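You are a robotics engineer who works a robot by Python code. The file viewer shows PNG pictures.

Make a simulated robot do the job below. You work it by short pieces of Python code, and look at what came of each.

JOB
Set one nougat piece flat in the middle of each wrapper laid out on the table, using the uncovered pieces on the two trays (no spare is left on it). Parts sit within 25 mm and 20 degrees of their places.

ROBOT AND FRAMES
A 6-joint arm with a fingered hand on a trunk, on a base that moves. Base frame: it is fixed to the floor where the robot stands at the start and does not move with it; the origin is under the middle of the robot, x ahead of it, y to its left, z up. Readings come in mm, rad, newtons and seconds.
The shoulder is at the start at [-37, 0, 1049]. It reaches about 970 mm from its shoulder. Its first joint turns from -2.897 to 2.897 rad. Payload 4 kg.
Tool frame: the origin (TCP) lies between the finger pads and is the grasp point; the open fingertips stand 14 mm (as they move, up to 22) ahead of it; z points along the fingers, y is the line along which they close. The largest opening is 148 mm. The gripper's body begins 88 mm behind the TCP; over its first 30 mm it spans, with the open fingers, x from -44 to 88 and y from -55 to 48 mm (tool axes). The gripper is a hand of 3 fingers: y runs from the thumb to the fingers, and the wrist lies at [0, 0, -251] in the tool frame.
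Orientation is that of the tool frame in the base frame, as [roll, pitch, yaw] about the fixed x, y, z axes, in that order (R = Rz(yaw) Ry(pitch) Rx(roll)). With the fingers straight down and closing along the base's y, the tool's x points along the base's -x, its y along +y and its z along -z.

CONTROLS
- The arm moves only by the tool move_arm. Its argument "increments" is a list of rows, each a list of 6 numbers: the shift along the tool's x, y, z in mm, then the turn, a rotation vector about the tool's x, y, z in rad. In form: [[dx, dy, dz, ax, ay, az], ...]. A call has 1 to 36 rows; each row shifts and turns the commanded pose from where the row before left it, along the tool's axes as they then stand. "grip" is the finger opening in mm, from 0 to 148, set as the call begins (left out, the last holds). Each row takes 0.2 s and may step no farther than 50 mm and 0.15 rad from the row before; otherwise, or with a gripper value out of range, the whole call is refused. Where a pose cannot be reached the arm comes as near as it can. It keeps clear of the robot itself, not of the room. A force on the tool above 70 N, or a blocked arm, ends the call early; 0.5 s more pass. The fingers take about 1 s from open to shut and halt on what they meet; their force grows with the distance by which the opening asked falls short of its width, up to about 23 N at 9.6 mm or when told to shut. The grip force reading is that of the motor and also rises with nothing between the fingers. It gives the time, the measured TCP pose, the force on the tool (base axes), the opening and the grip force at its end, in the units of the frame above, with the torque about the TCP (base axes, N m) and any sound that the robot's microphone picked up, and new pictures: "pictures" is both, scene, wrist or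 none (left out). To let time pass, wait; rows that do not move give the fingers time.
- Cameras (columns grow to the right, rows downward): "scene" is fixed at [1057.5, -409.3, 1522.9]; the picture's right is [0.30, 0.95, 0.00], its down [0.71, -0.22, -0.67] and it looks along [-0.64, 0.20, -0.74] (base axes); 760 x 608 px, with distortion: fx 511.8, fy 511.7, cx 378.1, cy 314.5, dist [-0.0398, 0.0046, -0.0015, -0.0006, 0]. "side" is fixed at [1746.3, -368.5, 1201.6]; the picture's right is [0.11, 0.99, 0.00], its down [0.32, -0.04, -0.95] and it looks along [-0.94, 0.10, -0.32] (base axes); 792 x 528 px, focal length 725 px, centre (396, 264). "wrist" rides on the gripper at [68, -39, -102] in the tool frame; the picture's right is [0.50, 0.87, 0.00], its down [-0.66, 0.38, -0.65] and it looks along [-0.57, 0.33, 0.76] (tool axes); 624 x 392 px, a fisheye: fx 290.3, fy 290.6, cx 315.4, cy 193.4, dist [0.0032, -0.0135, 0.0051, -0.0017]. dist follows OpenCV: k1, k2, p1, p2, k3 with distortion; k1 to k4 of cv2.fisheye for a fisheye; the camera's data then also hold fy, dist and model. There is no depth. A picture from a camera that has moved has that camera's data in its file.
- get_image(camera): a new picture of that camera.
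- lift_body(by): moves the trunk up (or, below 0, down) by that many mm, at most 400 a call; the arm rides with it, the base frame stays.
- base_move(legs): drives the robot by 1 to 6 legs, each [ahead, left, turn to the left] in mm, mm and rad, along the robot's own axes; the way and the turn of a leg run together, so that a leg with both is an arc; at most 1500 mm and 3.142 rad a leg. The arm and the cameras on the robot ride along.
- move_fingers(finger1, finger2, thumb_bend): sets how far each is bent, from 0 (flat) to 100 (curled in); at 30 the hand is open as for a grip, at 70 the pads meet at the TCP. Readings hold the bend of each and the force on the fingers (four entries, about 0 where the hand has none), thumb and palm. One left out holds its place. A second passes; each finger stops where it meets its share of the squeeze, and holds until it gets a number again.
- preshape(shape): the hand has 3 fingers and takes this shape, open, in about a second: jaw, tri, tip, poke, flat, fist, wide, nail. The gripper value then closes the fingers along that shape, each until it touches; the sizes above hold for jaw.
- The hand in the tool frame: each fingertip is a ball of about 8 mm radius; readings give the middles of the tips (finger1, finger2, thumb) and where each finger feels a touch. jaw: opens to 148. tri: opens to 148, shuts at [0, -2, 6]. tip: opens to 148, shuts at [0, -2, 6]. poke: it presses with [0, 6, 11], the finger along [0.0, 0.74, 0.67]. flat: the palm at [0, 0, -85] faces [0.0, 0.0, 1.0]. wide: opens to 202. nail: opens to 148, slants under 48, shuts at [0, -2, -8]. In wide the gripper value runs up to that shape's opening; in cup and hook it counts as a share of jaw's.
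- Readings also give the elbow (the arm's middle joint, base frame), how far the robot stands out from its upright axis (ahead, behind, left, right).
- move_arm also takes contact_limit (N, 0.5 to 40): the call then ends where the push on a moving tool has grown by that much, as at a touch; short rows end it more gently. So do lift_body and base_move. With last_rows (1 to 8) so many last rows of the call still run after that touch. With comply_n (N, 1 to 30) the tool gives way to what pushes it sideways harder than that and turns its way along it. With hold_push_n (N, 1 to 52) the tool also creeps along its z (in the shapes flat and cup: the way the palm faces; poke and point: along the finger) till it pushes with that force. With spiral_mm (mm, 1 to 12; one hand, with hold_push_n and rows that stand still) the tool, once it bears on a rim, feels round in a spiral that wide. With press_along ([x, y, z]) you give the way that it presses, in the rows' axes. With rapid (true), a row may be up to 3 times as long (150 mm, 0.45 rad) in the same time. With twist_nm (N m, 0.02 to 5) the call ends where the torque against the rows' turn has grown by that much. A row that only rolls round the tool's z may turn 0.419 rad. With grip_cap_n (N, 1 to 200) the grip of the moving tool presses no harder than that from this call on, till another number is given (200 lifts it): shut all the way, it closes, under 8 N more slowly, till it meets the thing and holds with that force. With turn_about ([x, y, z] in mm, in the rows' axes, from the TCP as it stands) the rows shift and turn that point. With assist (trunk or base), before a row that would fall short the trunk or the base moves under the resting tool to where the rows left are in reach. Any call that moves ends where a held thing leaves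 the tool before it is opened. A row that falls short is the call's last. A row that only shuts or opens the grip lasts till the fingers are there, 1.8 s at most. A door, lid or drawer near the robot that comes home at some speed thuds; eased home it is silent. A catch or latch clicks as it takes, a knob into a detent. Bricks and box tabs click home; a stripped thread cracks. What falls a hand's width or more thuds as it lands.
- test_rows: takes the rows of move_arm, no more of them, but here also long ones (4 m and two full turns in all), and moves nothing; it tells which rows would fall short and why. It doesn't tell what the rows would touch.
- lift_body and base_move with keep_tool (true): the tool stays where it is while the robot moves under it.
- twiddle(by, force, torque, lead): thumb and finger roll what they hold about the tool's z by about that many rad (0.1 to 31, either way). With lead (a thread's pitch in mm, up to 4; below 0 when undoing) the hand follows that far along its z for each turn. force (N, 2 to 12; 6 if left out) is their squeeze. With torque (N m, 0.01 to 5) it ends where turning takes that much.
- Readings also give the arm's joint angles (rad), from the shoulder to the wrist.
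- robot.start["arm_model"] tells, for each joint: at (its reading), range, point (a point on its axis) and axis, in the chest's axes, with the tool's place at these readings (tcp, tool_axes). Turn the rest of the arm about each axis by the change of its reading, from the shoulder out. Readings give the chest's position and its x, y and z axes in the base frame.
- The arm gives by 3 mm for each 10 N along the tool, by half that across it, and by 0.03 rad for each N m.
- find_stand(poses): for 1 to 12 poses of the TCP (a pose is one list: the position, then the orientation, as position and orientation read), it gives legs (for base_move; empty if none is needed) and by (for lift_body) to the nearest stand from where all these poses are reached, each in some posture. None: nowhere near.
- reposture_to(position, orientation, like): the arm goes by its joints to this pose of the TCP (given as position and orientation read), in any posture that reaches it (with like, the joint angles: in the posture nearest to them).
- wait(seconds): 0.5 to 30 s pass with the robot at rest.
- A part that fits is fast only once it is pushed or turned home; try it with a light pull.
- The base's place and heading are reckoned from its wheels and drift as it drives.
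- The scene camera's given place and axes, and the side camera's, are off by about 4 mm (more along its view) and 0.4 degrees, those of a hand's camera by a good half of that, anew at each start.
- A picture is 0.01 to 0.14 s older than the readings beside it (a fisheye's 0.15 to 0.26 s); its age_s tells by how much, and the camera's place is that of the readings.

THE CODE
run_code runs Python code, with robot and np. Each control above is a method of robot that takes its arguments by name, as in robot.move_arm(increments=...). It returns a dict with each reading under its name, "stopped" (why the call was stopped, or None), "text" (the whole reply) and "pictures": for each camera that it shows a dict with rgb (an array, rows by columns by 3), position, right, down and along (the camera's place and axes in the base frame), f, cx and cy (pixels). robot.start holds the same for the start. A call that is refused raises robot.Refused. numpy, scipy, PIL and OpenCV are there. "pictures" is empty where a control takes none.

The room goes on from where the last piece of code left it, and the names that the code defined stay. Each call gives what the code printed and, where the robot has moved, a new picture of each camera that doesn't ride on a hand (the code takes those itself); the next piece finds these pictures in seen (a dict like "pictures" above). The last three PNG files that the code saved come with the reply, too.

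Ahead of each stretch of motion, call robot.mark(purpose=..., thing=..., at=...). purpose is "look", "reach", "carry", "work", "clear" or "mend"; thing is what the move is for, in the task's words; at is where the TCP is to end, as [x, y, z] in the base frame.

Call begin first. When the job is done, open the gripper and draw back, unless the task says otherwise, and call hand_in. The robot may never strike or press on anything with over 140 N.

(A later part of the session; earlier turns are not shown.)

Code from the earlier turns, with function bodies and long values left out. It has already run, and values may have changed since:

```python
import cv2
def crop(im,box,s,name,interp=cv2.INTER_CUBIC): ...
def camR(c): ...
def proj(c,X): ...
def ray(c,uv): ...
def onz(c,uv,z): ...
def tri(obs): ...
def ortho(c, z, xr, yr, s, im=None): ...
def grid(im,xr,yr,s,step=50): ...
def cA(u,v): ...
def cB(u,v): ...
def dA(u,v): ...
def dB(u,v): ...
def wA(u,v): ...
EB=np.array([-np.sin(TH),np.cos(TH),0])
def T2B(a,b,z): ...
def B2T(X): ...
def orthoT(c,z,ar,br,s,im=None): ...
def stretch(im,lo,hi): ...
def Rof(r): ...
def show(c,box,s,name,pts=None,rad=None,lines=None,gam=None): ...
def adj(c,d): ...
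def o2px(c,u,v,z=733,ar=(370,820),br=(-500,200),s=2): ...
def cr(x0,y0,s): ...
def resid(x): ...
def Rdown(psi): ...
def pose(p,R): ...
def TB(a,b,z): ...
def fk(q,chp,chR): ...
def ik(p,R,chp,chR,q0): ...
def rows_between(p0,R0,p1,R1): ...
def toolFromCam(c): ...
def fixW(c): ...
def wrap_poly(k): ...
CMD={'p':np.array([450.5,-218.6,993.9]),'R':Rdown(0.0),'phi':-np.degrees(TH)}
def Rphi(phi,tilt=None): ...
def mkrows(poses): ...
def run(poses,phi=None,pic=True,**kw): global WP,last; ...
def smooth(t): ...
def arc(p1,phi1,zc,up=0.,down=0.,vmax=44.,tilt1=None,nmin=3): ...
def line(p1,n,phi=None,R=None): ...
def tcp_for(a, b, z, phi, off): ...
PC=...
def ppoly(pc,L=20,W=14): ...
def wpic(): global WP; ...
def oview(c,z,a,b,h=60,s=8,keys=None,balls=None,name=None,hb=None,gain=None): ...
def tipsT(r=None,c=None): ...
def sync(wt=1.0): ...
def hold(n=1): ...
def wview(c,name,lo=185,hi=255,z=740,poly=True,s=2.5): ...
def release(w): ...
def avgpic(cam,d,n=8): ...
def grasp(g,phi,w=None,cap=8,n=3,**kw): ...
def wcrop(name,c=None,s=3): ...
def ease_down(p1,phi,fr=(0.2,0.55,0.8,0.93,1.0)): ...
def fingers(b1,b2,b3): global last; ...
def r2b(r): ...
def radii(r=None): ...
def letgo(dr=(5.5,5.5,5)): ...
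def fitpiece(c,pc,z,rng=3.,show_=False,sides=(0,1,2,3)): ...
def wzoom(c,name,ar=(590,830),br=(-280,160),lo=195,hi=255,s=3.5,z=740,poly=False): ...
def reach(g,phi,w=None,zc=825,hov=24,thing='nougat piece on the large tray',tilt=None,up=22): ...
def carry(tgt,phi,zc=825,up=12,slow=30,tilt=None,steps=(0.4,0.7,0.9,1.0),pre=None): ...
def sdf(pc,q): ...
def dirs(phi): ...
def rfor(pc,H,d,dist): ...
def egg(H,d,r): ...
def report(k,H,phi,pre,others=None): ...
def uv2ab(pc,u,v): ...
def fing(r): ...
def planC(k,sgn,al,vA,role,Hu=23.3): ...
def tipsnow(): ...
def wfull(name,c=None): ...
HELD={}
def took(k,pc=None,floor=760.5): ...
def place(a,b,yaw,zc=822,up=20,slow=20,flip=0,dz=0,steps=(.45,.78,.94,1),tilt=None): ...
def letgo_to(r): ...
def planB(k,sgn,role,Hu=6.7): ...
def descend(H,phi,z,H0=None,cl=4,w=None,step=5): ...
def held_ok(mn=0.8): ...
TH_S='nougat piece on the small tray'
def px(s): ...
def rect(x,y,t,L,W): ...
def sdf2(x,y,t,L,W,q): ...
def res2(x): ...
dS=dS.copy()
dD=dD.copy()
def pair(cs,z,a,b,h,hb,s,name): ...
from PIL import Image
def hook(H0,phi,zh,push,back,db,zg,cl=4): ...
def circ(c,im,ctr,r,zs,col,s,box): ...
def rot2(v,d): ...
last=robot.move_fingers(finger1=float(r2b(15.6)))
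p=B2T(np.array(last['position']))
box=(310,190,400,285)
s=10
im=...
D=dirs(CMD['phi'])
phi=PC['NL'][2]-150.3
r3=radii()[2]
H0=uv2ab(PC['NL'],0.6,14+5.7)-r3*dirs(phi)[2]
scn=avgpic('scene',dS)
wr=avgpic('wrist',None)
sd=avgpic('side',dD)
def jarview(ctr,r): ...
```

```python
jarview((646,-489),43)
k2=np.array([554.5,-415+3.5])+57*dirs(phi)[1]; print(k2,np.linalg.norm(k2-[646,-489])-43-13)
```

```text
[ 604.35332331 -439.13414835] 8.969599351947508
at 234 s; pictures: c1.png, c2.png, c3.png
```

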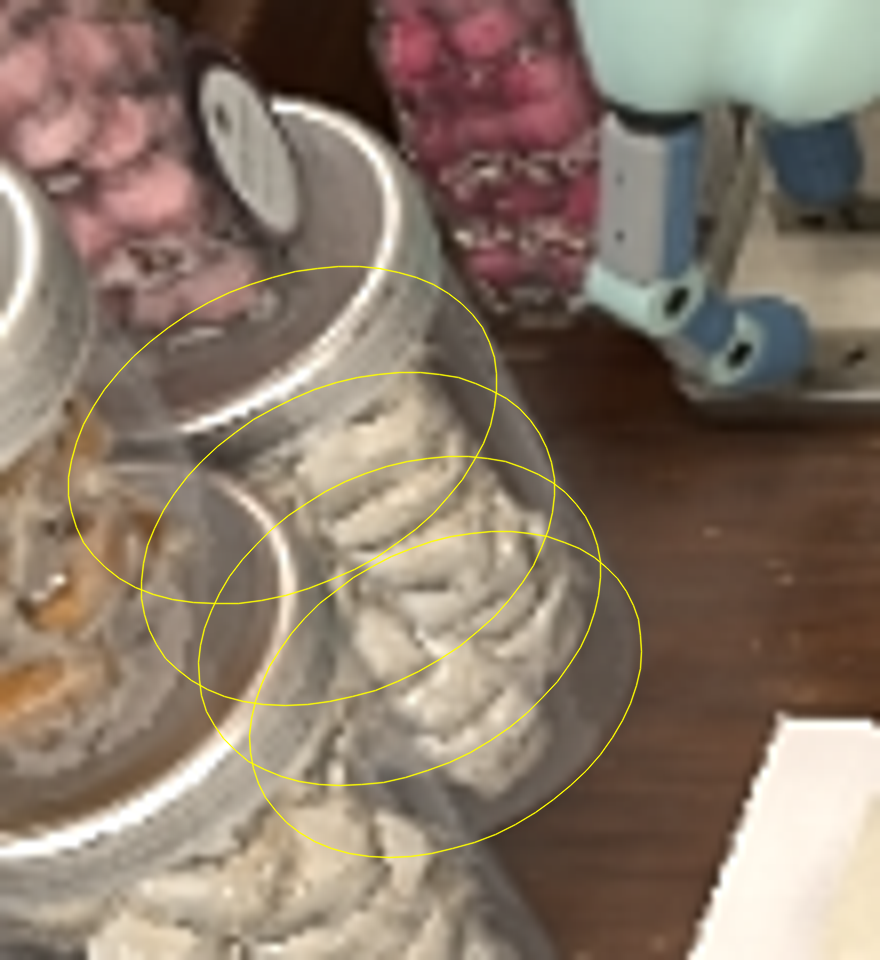

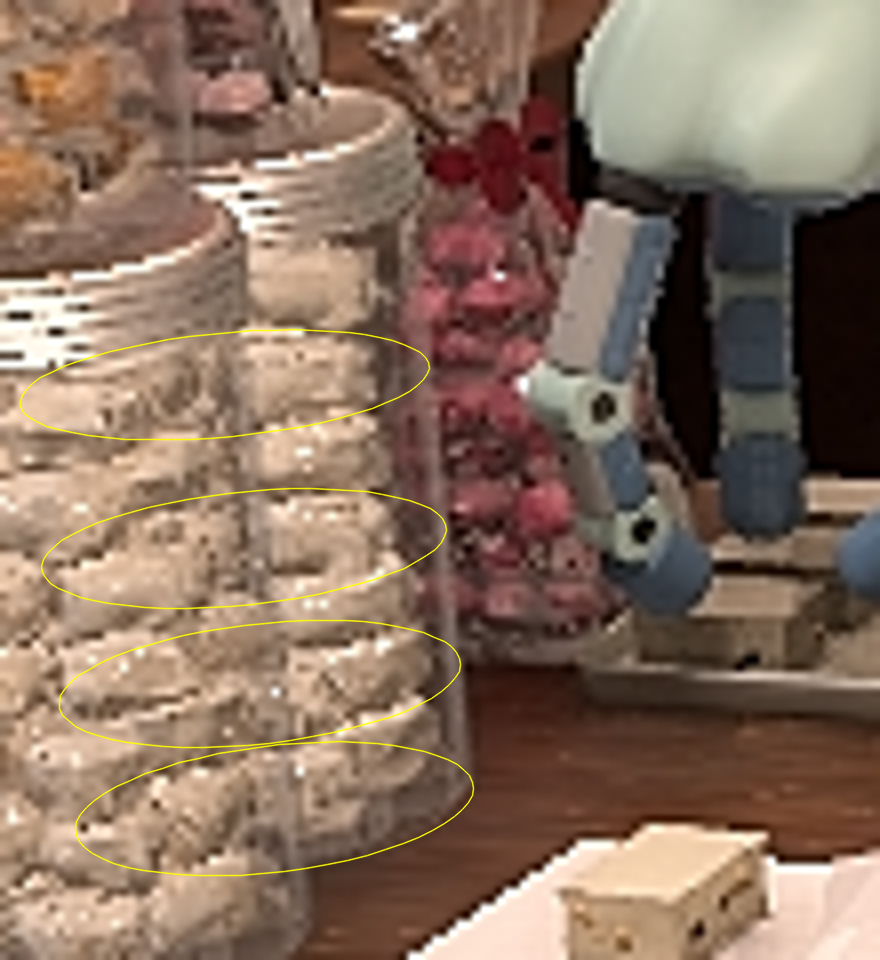

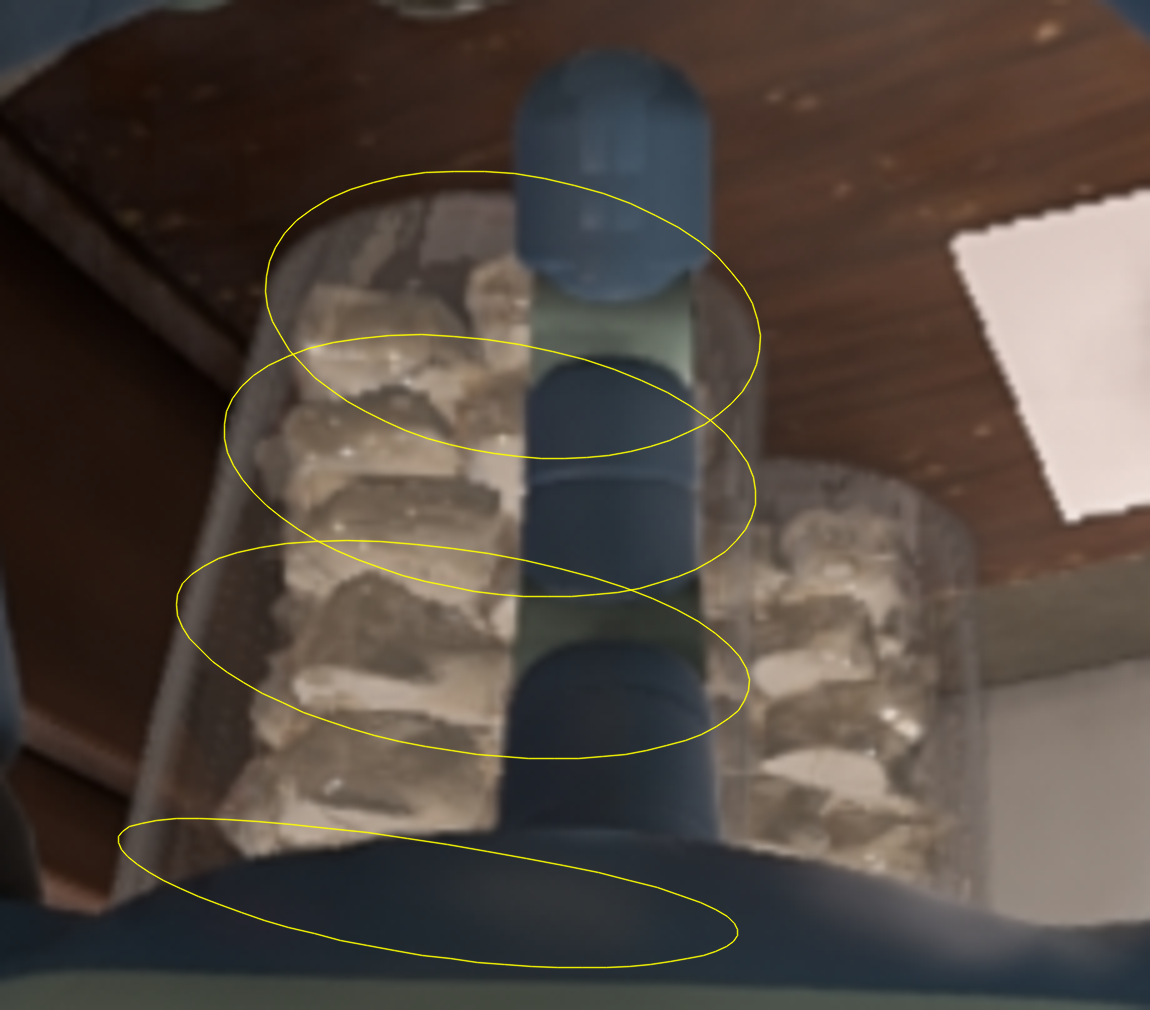

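```python
ok=hook(H0+[-0.3,0.2],phi,770.9,8.3,2.9,-5.3,763.7)
oview(fixW(WP),761,548,-420,h=55,s=8,balls=tipsT(c=WP),name='o0.png')
f=np.array(last['finger forces'])
if ok and f.max()<1.5:
    fingers(*r2b([16.5,22.0,20.8])); print(radii(), held_ok())
    wpic(); oview(fixW(WP),761,548,-420,h=55,s=8,balls=tipsT(c=WP),name='o.png'); print(B2T(toolFromCam(WP)[0]).round(1))
wfull('wf.png')
```

```text
t 236.7 stop None T [ 553.1 -412.1  764. ] err [-0.8  2.5  0.3] rot [0. 2. 4.] F [0.5, 0.1, -0.4] w 27.9 ff 0.1 [0.1, 0.0, 0.0, 0.0, 0.1, 0.0]
   tips [[20.1, 11.0, 6.2], [-25.2, 14.1, 5.9], [-0.7, -26.6, 6.3]] bend [62.0, 59.0, 60.0] q [0.937, 0.744, 0.0, 1.644, 0.131, 0.599, -1.272] {}
   r [22.9 28.9 26.6] cam [ 553.  -411.6  762.6]
t 237.8 stop None T [ 553.8 -413.1  765.6] F [0.0, 0.0, 1.3] w 19.0 [1.4, 5.4, 0.1, 0.0, 5.0, 0.0] tips [[16.2, 10.0, 6.1], [-20.5, 13.3, 7.0], [0.2, -21.0, 6.2]] bend [64.0, 61.0, 64.0] [[9.0, 6.2, 7.4], [-20.5, 8.7, 10.3], [-2.3, -16.0, 6.5]]
[19.03785702 24.43644819 21.00095236] True
[ 553.1 -411.6  763.2]
at 238 s; pictures: scene, side, o0.png, o.png, wf.png
```

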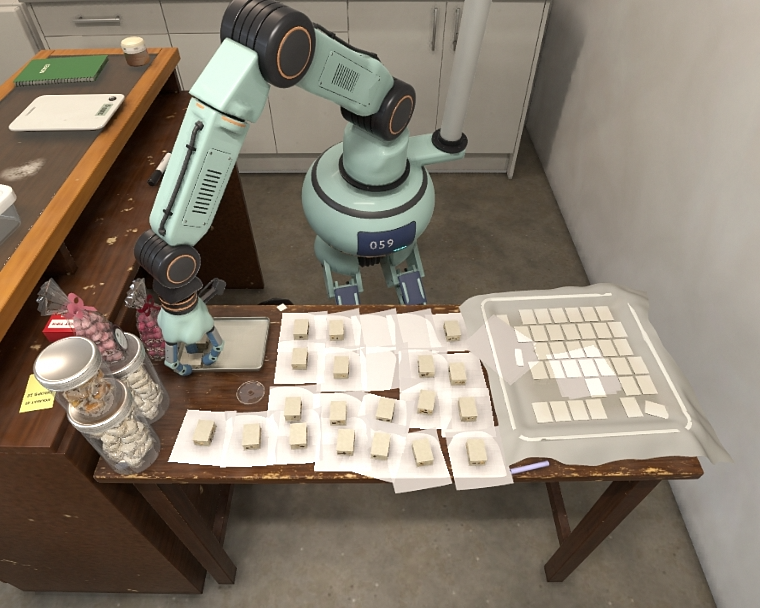

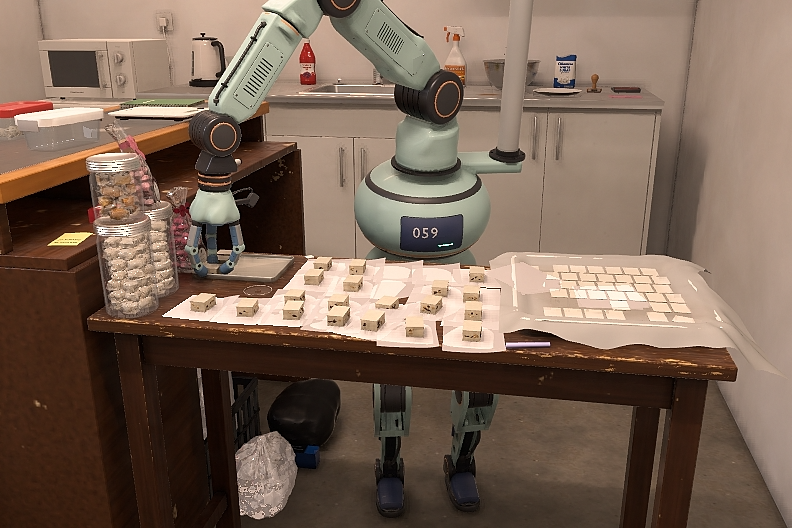

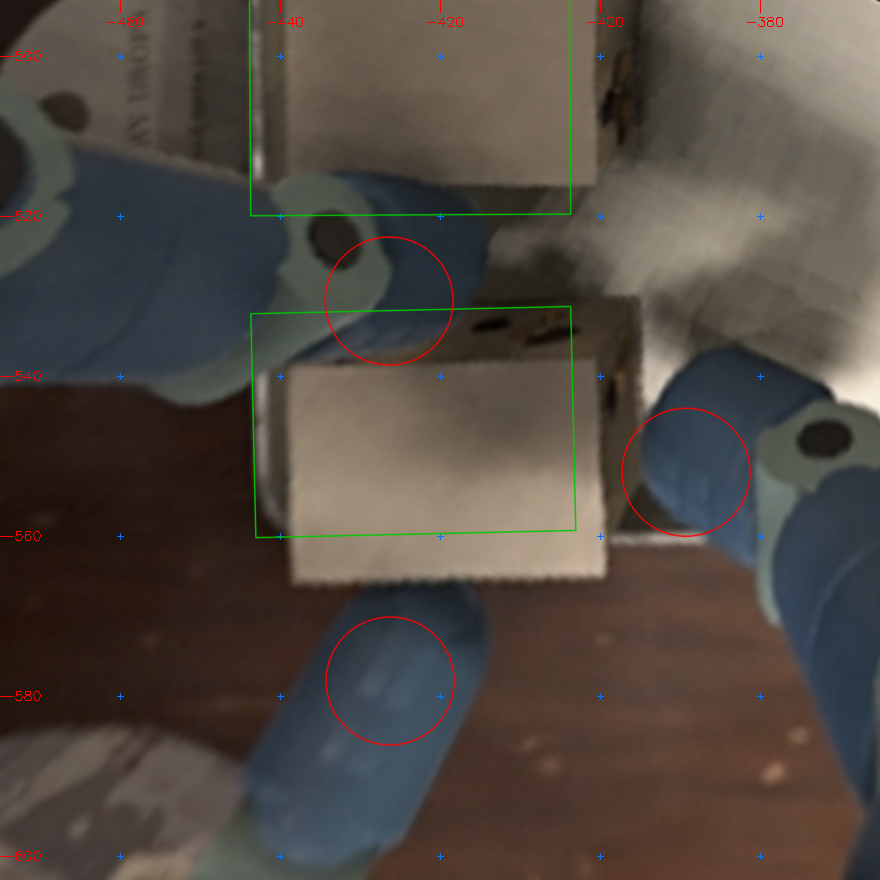

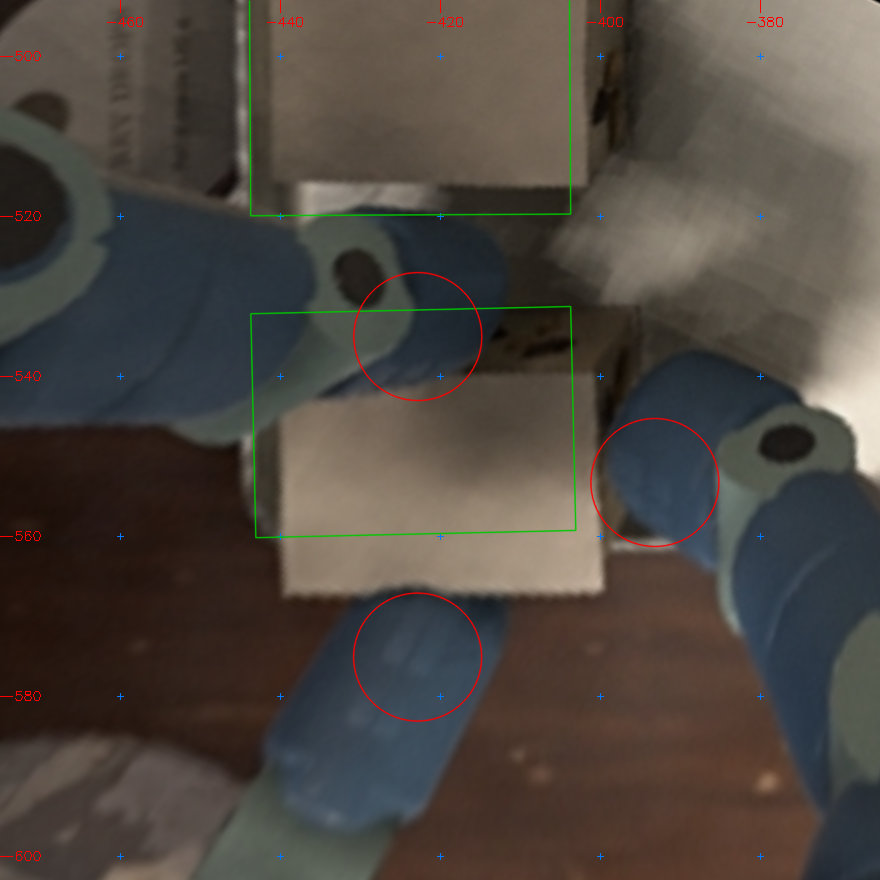

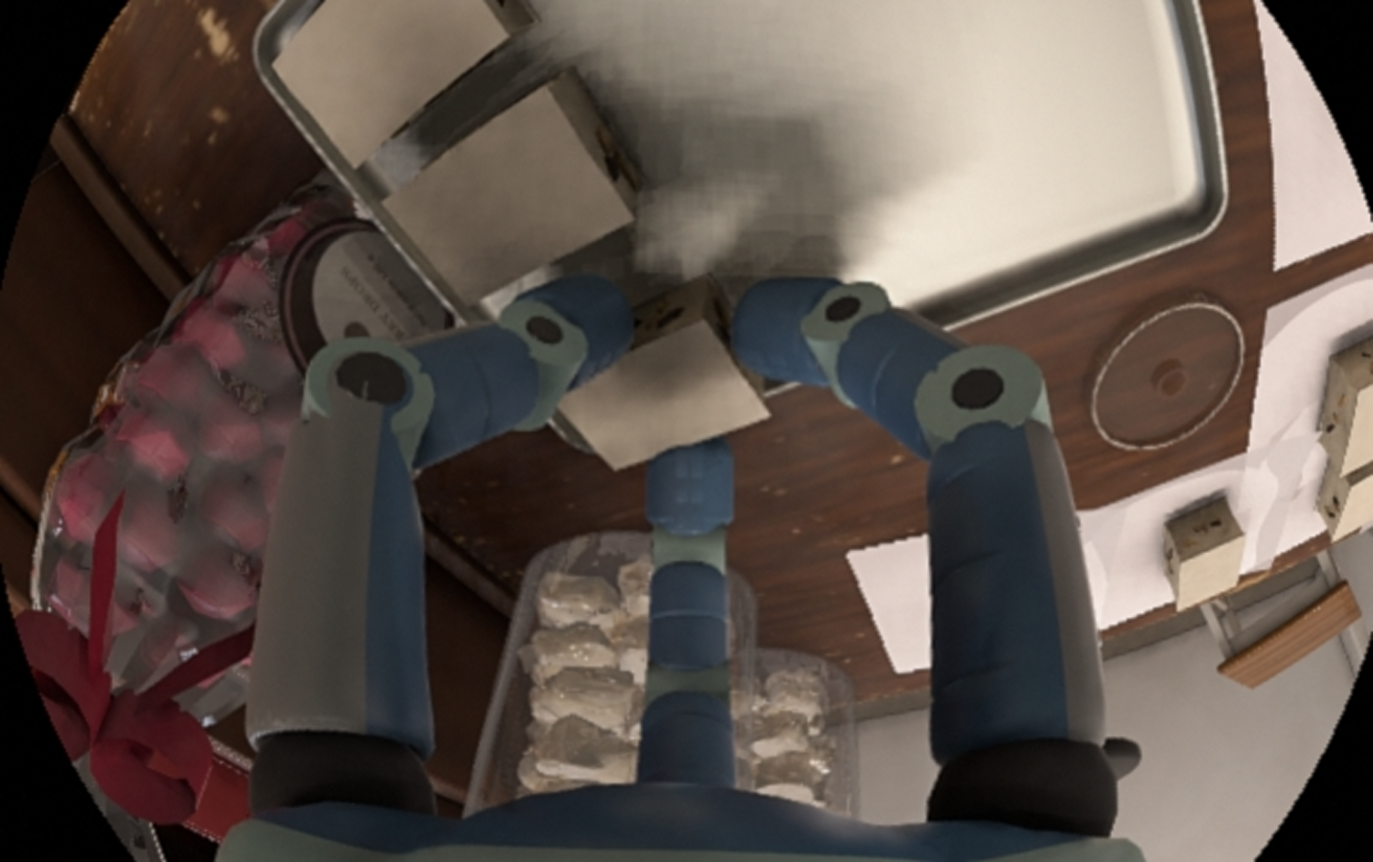

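```python
took('NL',pc=(554.6,-421.3,90.8,761),floor=743.2)
robot.mark(purpose='carry',thing='nougat piece to its wrapper',at=TB(569,-55,760).round().tolist())
p0=CMD['p'].copy()
run([(p0+[0,0,z]+EB*d,CMD['R']) for z,d in ((4,0),(10,0.5),(17,2))],phi=phi); wpic(); wfull('wf0.png')
f=np.array(last['finger forces'])
if f[1]>2.3 and f[4]>2.3:
    ph1=0+HELD['dphi']; tl=rot2(CMD['tilt'],ph1-CMD['phi']); print(ph1,tl)
    place(561.5,-55.5,0,zc=803,up=7,slow=22,dz=-0.6,tilt=tl)
    print(radii(),held_ok())
    scn=avgpic('scene',dS); oview(scn,758,560,-55,h=70,s=6,keys=[],name='o.png'); wfull('wf.png')
```

```text
{'off': array([-7.4984264, -3.3515431]), 'dphi': np.float64(-149.8), 'h': np.float64(20.95607096991455)}
t 238.8 stop None T [ 553.  -413.   781.5] err [-0.9 -0.4  0.8] rot [0. 2. 3.] F [0.3, -1.0, -0.1] w 19.1 ff 4.7 [2.2, 4.5, 0.1, 0.1, 4.1, 0.1]
   tips [[14.4, 8.6, 6.0], [-20.5, 12.6, 5.5], [0.2, -22.1, 5.9]] bend [65.0, 61.0, 63.0] q [0.941, 0.71, 0.0, 1.651, 0.127, 0.627, -1.271] {'touch': [[9.8, 6.3, 6.1], [-17.9, 6.8, 6.0], [-3.5, -16.4, 5.6]]}
-149.8 (np.float64(0.06981090169572615), np.float64(4.999512620046521))
t 242.6 stop None T [569.1 -52.4 761.2] err [-0.6  2.2  1.2] rot [1. 3. 4.] F [-0.3, 0.3, 0.1] w 19.0 ff 4.9 [2.1, 4.5, 0.0, 0.0, 4.0, 0.1]
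   tips [[14.4, 8.6, 6.0], [-20.5, 12.6, 5.5], [0.1, -20.9, 5.2]] bend [65.0, 61.0, 63.0] q [0.272, 0.571, 0.0, 1.911, 0.094, 0.579, 0.993] {'touch': [[10.1, 6.1, 5.7], [-18.2, 8.2, 6.0], [-3.0, -15.8, 5.8]]}
[16.7725967  24.06262662 20.90023923] True
at 243 s; pictures: scene, side, wf0.png, o.png, wf.png
```

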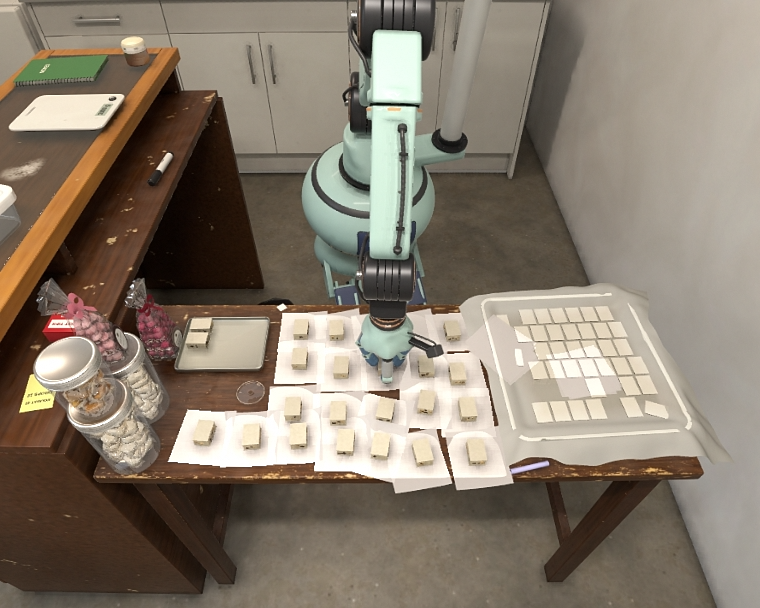

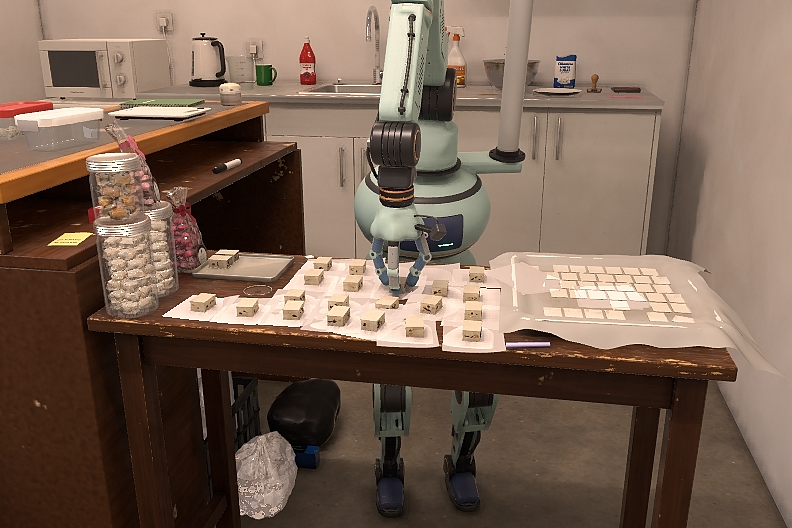

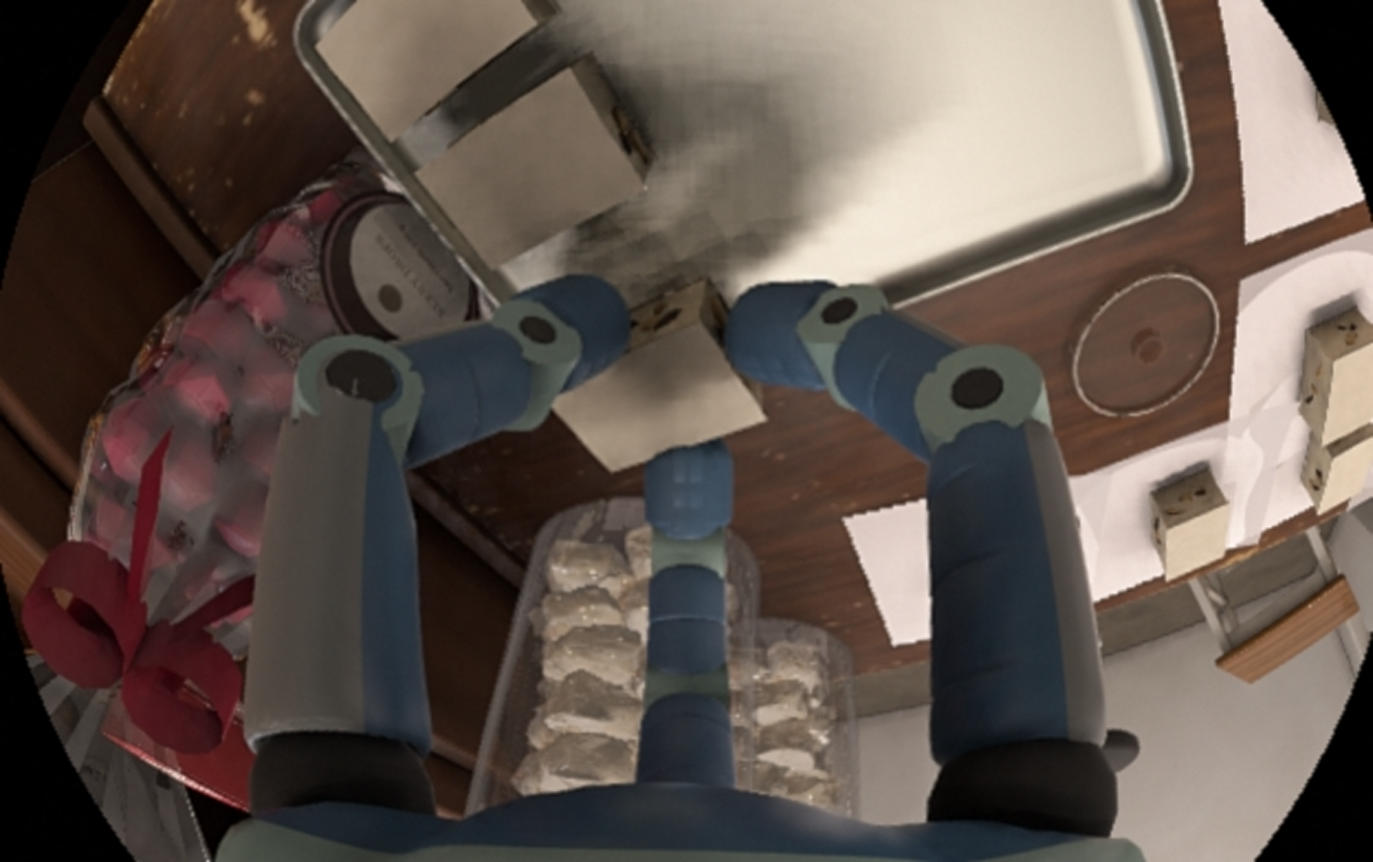

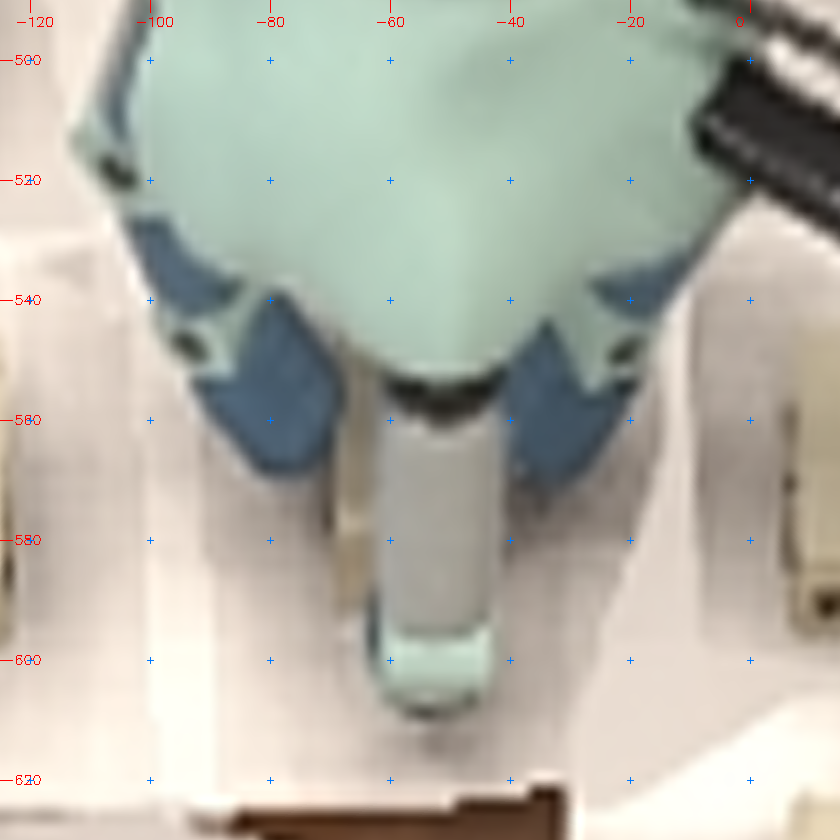

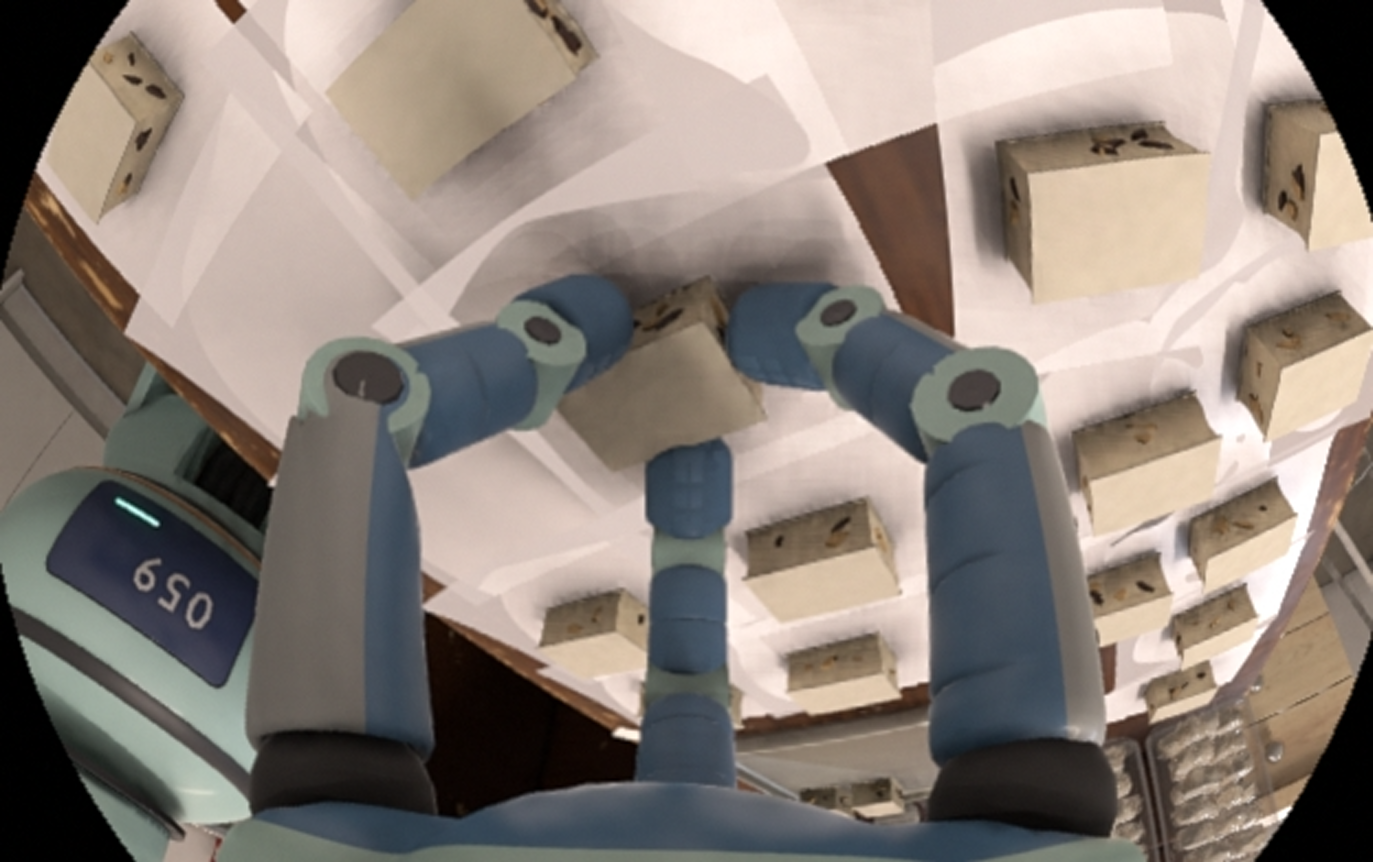

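```python
for k in PC:
    f_=fitpiece(scn,PC[k],761,rng=3.8); print(k,PC[k],f_); PC[k]=f_
oview(scn,761,508,-372,h=85,hb=100,s=6,name='o1.png')
letgo_to([22.3,27.8,25.4]); print(radii())
phi=PC['ML'][2]-150.; r3=radii()[2]
gap=(PC['ML'][0]-PC['FL'][0])-28
H0=uv2ab(PC['ML'],0.3,14+gap/2-0.5)-r3*dirs(phi)[2]; print(H0,phi,gap)
reach(TB(*H0,771),phi,zc=804,up=24,hov=13,thing=TH_S,tilt=(-5,0))
print(radii(),B2T(toolFromCam(WP)[0]).round(1))
oview(fixW(WP),761,495,-420,h=60,s=7,balls=tipsT(c=WP),name='o.png')
scn=avgpic('scene',dS); wview(scn,'w.png',lo=150)
```

```text
FL (np.float64(466.0), np.float64(-424.4), np.float64(92.3), 761) (np.float64(466.0), np.float64(-424.4), np.float64(92.3), 761)
ML (np.float64(505.8), np.float64(-423.8), np.float64(90.3), 761) (np.float64(502.4), np.float64(-423.8), np.float64(89.8), 761)
t 243.5 stop None T [569.3 -52.4 761.5] F [0.1, -0.5, 0.5] w 28.3 [0.0, 0.0, 0.0, 0.1, 0.0, 0.0] tips [[19.3, 12.1, 5.5], [-25.6, 14.8, 6.2], [-0.1, -27.1, 5.2]] bend [62.0, 59.0, 59.0] None
[22.77937664 29.57025533 27.1001845 ]
[ 508.21775892 -409.97013126] -60.2 8.399999999999977
t 246.9 stop None T [ 507.9 -411.2  785. ] err [-0.4 -1.2  1. ] rot [ 2. -2. -1.] F [-0.4, -0.7, 0.7] w 28.3 ff 0.1 [0.0, 0.0, 0.0, 0.0, 0.0, 0.0]
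   tips [[19.3, 12.1, 5.5], [-25.6, 14.8, 6.2], [-0.1, -27.1, 5.2]] bend [62.0, 59.0, 59.0] q [0.991, 0.644, 0.0, 1.803, 0.164, 0.548, -1.333] {}
[22.77937664 29.57025533 27.1001845 ] [ 506.4 -408.9  784.5]
at 247 s; pictures: scene, side, o1.png, o.png, w.png
```

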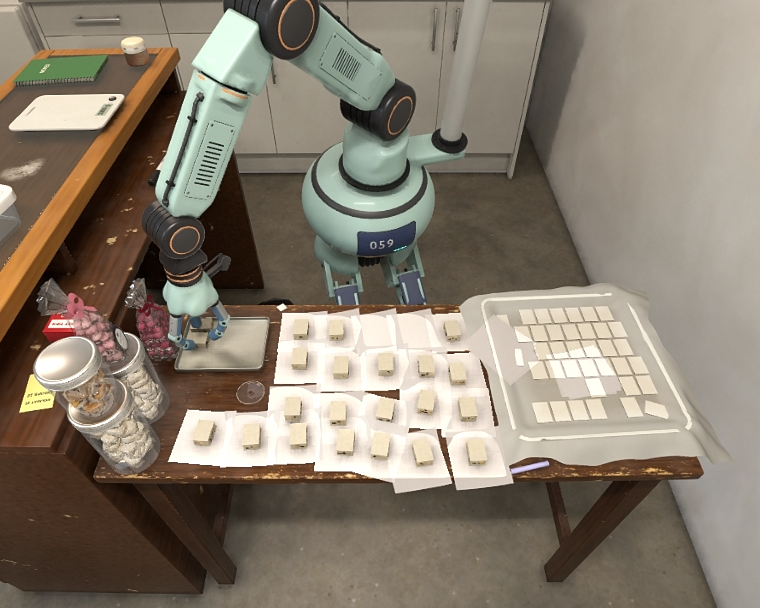

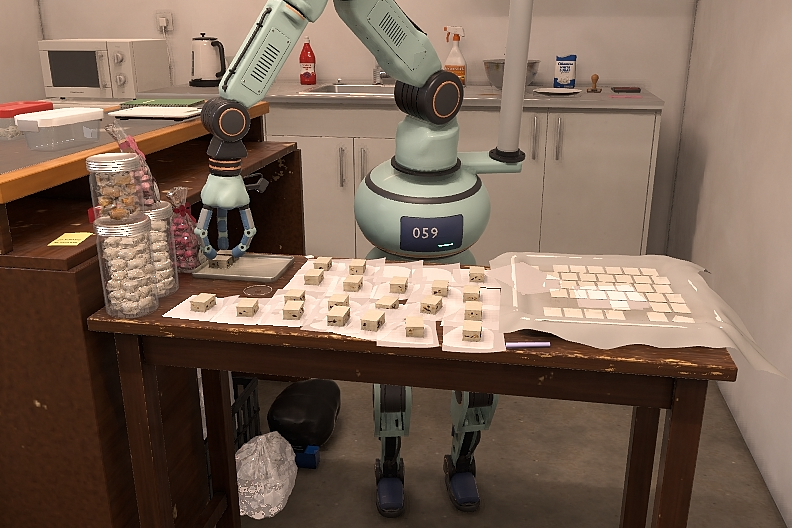

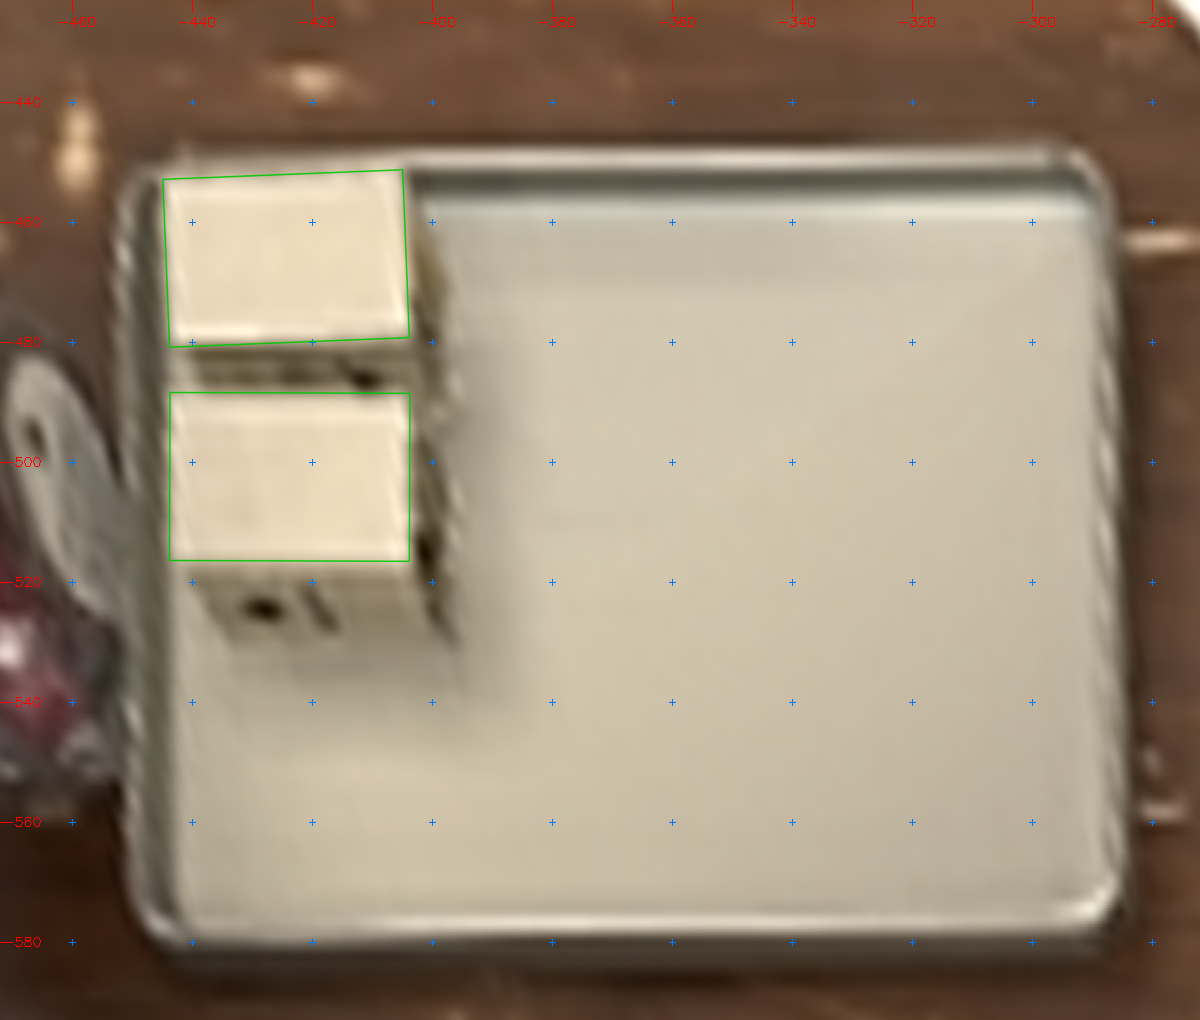

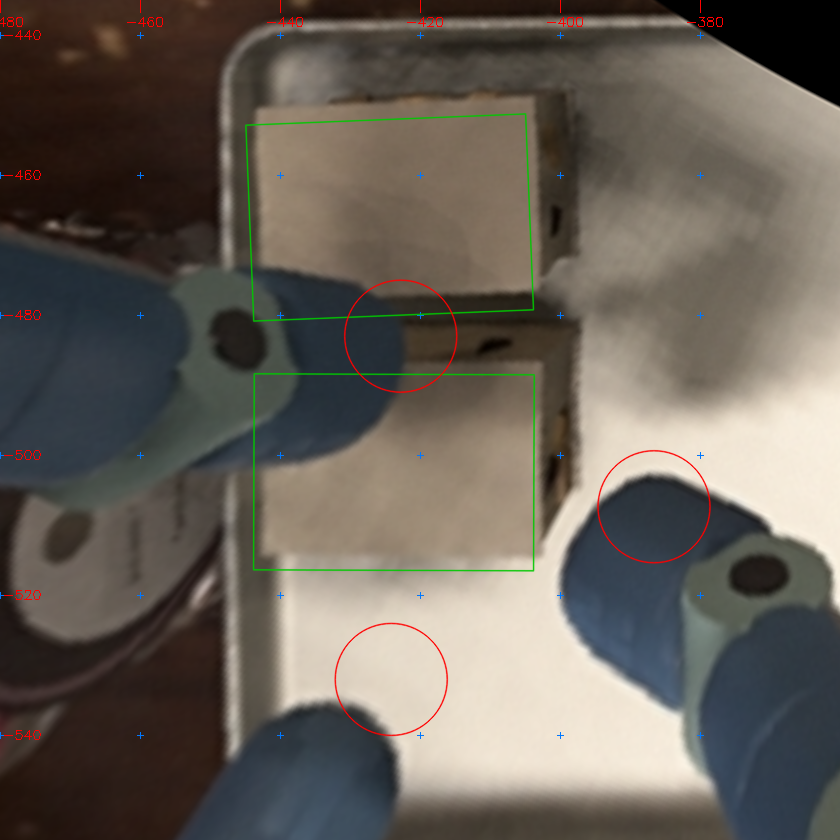

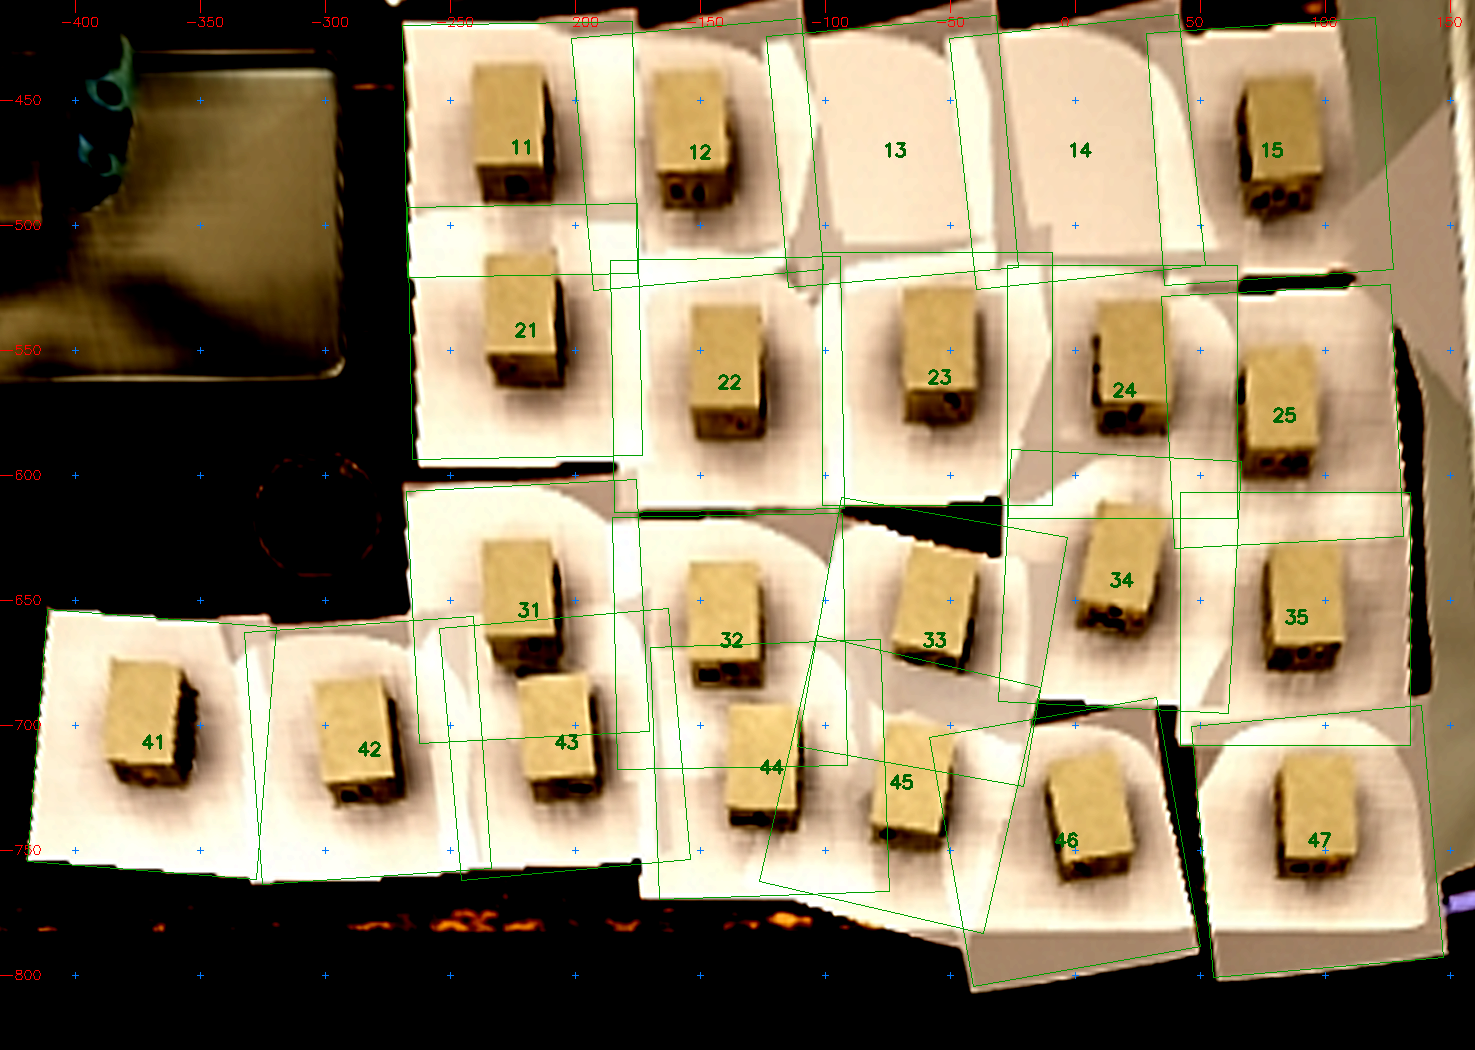

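```python
ok=hook(H0+[-0.2,0.0],phi,771.3,13.4,3.2,-5.5,761.5)
f=np.array(last['finger forces'])
if ok and f.max()<2.0:
    fingers(*r2b([16.6,21.3,21.3])); print(radii(), held_ok())
    wpic(); print(B2T(toolFromCam(WP)[0]).round(1))
oview(fixW(WP),761,510,-420,h=55,s=8,balls=tipsT(c=WP),name='o0.png')
if ok and held_ok():
    q=uv2ab((*B2T(CMD['p'])[:2],phi+150),-8.4,0); print(q)
    took('ML',pc=(q[0],q[1],phi+150,761),floor=743.2)
    ph1=5+HELD['dphi']; tl=rot2(CMD['tilt'],ph1-CMD['phi']); print(ph1,tl)
    place(470.5,-74,5,zc=803,up=22,slow=22,dz=-0.6,tilt=tl)
    print(radii(),held_ok())
    scn=avgpic('scene',dS); oview(scn,758,470,-73,h=70,s=6,keys=[],name='o.png'); wfull('wf.png')
```

```text
t 249.5 stop None T [ 518.5 -417.   763.1] err [ 0.3 -1.5  1.6] rot [ 2. -1. -1.] F [-0.7, -0.8, -1.3] w 28.0 ff 0.0 [0.0, 0.1, 0.0, 0.1, 0.0, 0.0]
   tips [[19.3, 12.1, 5.5], [-25.6, 14.8, 6.2], [0.2, -27.3, 5.8]] bend [62.0, 59.0, 60.0] q [0.983, 0.707, 0.0, 1.754, 0.164, 0.532, -1.325] {}
   r [22.8 29.6 27.3] cam [ 516.6 -415.5  762.1]
t 250.6 stop None T [ 518.4 -416.9  763.2] F [0.3, 0.5, 0.0] w 20.5 [4.2, 3.7, 0.0, 0.0, 3.4, 0.1] tips [[15.7, 9.3, 6.0], [-20.2, 12.1, 6.3], [0.4, -23.5, 5.7]] bend [64.0, 62.0, 61.0] [[10.9, 5.9, 7.2], [-16.7, 5.4, 6.4], [-3.5, -17.9, 5.7]]
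[18.24773959 23.54676199 23.50340401] True
[ 516.5 -415.5  762.1]
[ 518.18843745 -423.87008009]
{'off': array([-7.09454921, -3.48256997]), 'dphi': np.float64(-150.0), 'h': np.float64(19.076318741372347)}
-145.0 (np.float64(-0.45316290098890055), np.float64(4.979421993079852))
t 254.4 stop None T [477.8 -71.9 760.4] err [-0.5  0.8  2.3] rot [ 2. -0.  2.] F [0.1, -0.7, -0.9] w 20.3 ff 5.3 [3.9, 3.5, 0.0, 0.0, 3.4, 0.1]
   tips [[15.0, 9.4, 5.3], [-19.3, 12.8, 6.1], [0.3, -21.6, 4.8]] bend [64.0, 61.0, 62.0] q [0.309, 0.454, 0.0, 2.229, 0.131, 0.38, 0.831] {'touch': [[10.3, 6.7, 7.1], [-16.9, 7.1, 5.7], [-2.6, -17.0, 5.1]]}
[17.70197729 23.15879962 21.60208323] True
at 254 s; pictures: scene, side, o0.png, o.png, wf.png
```

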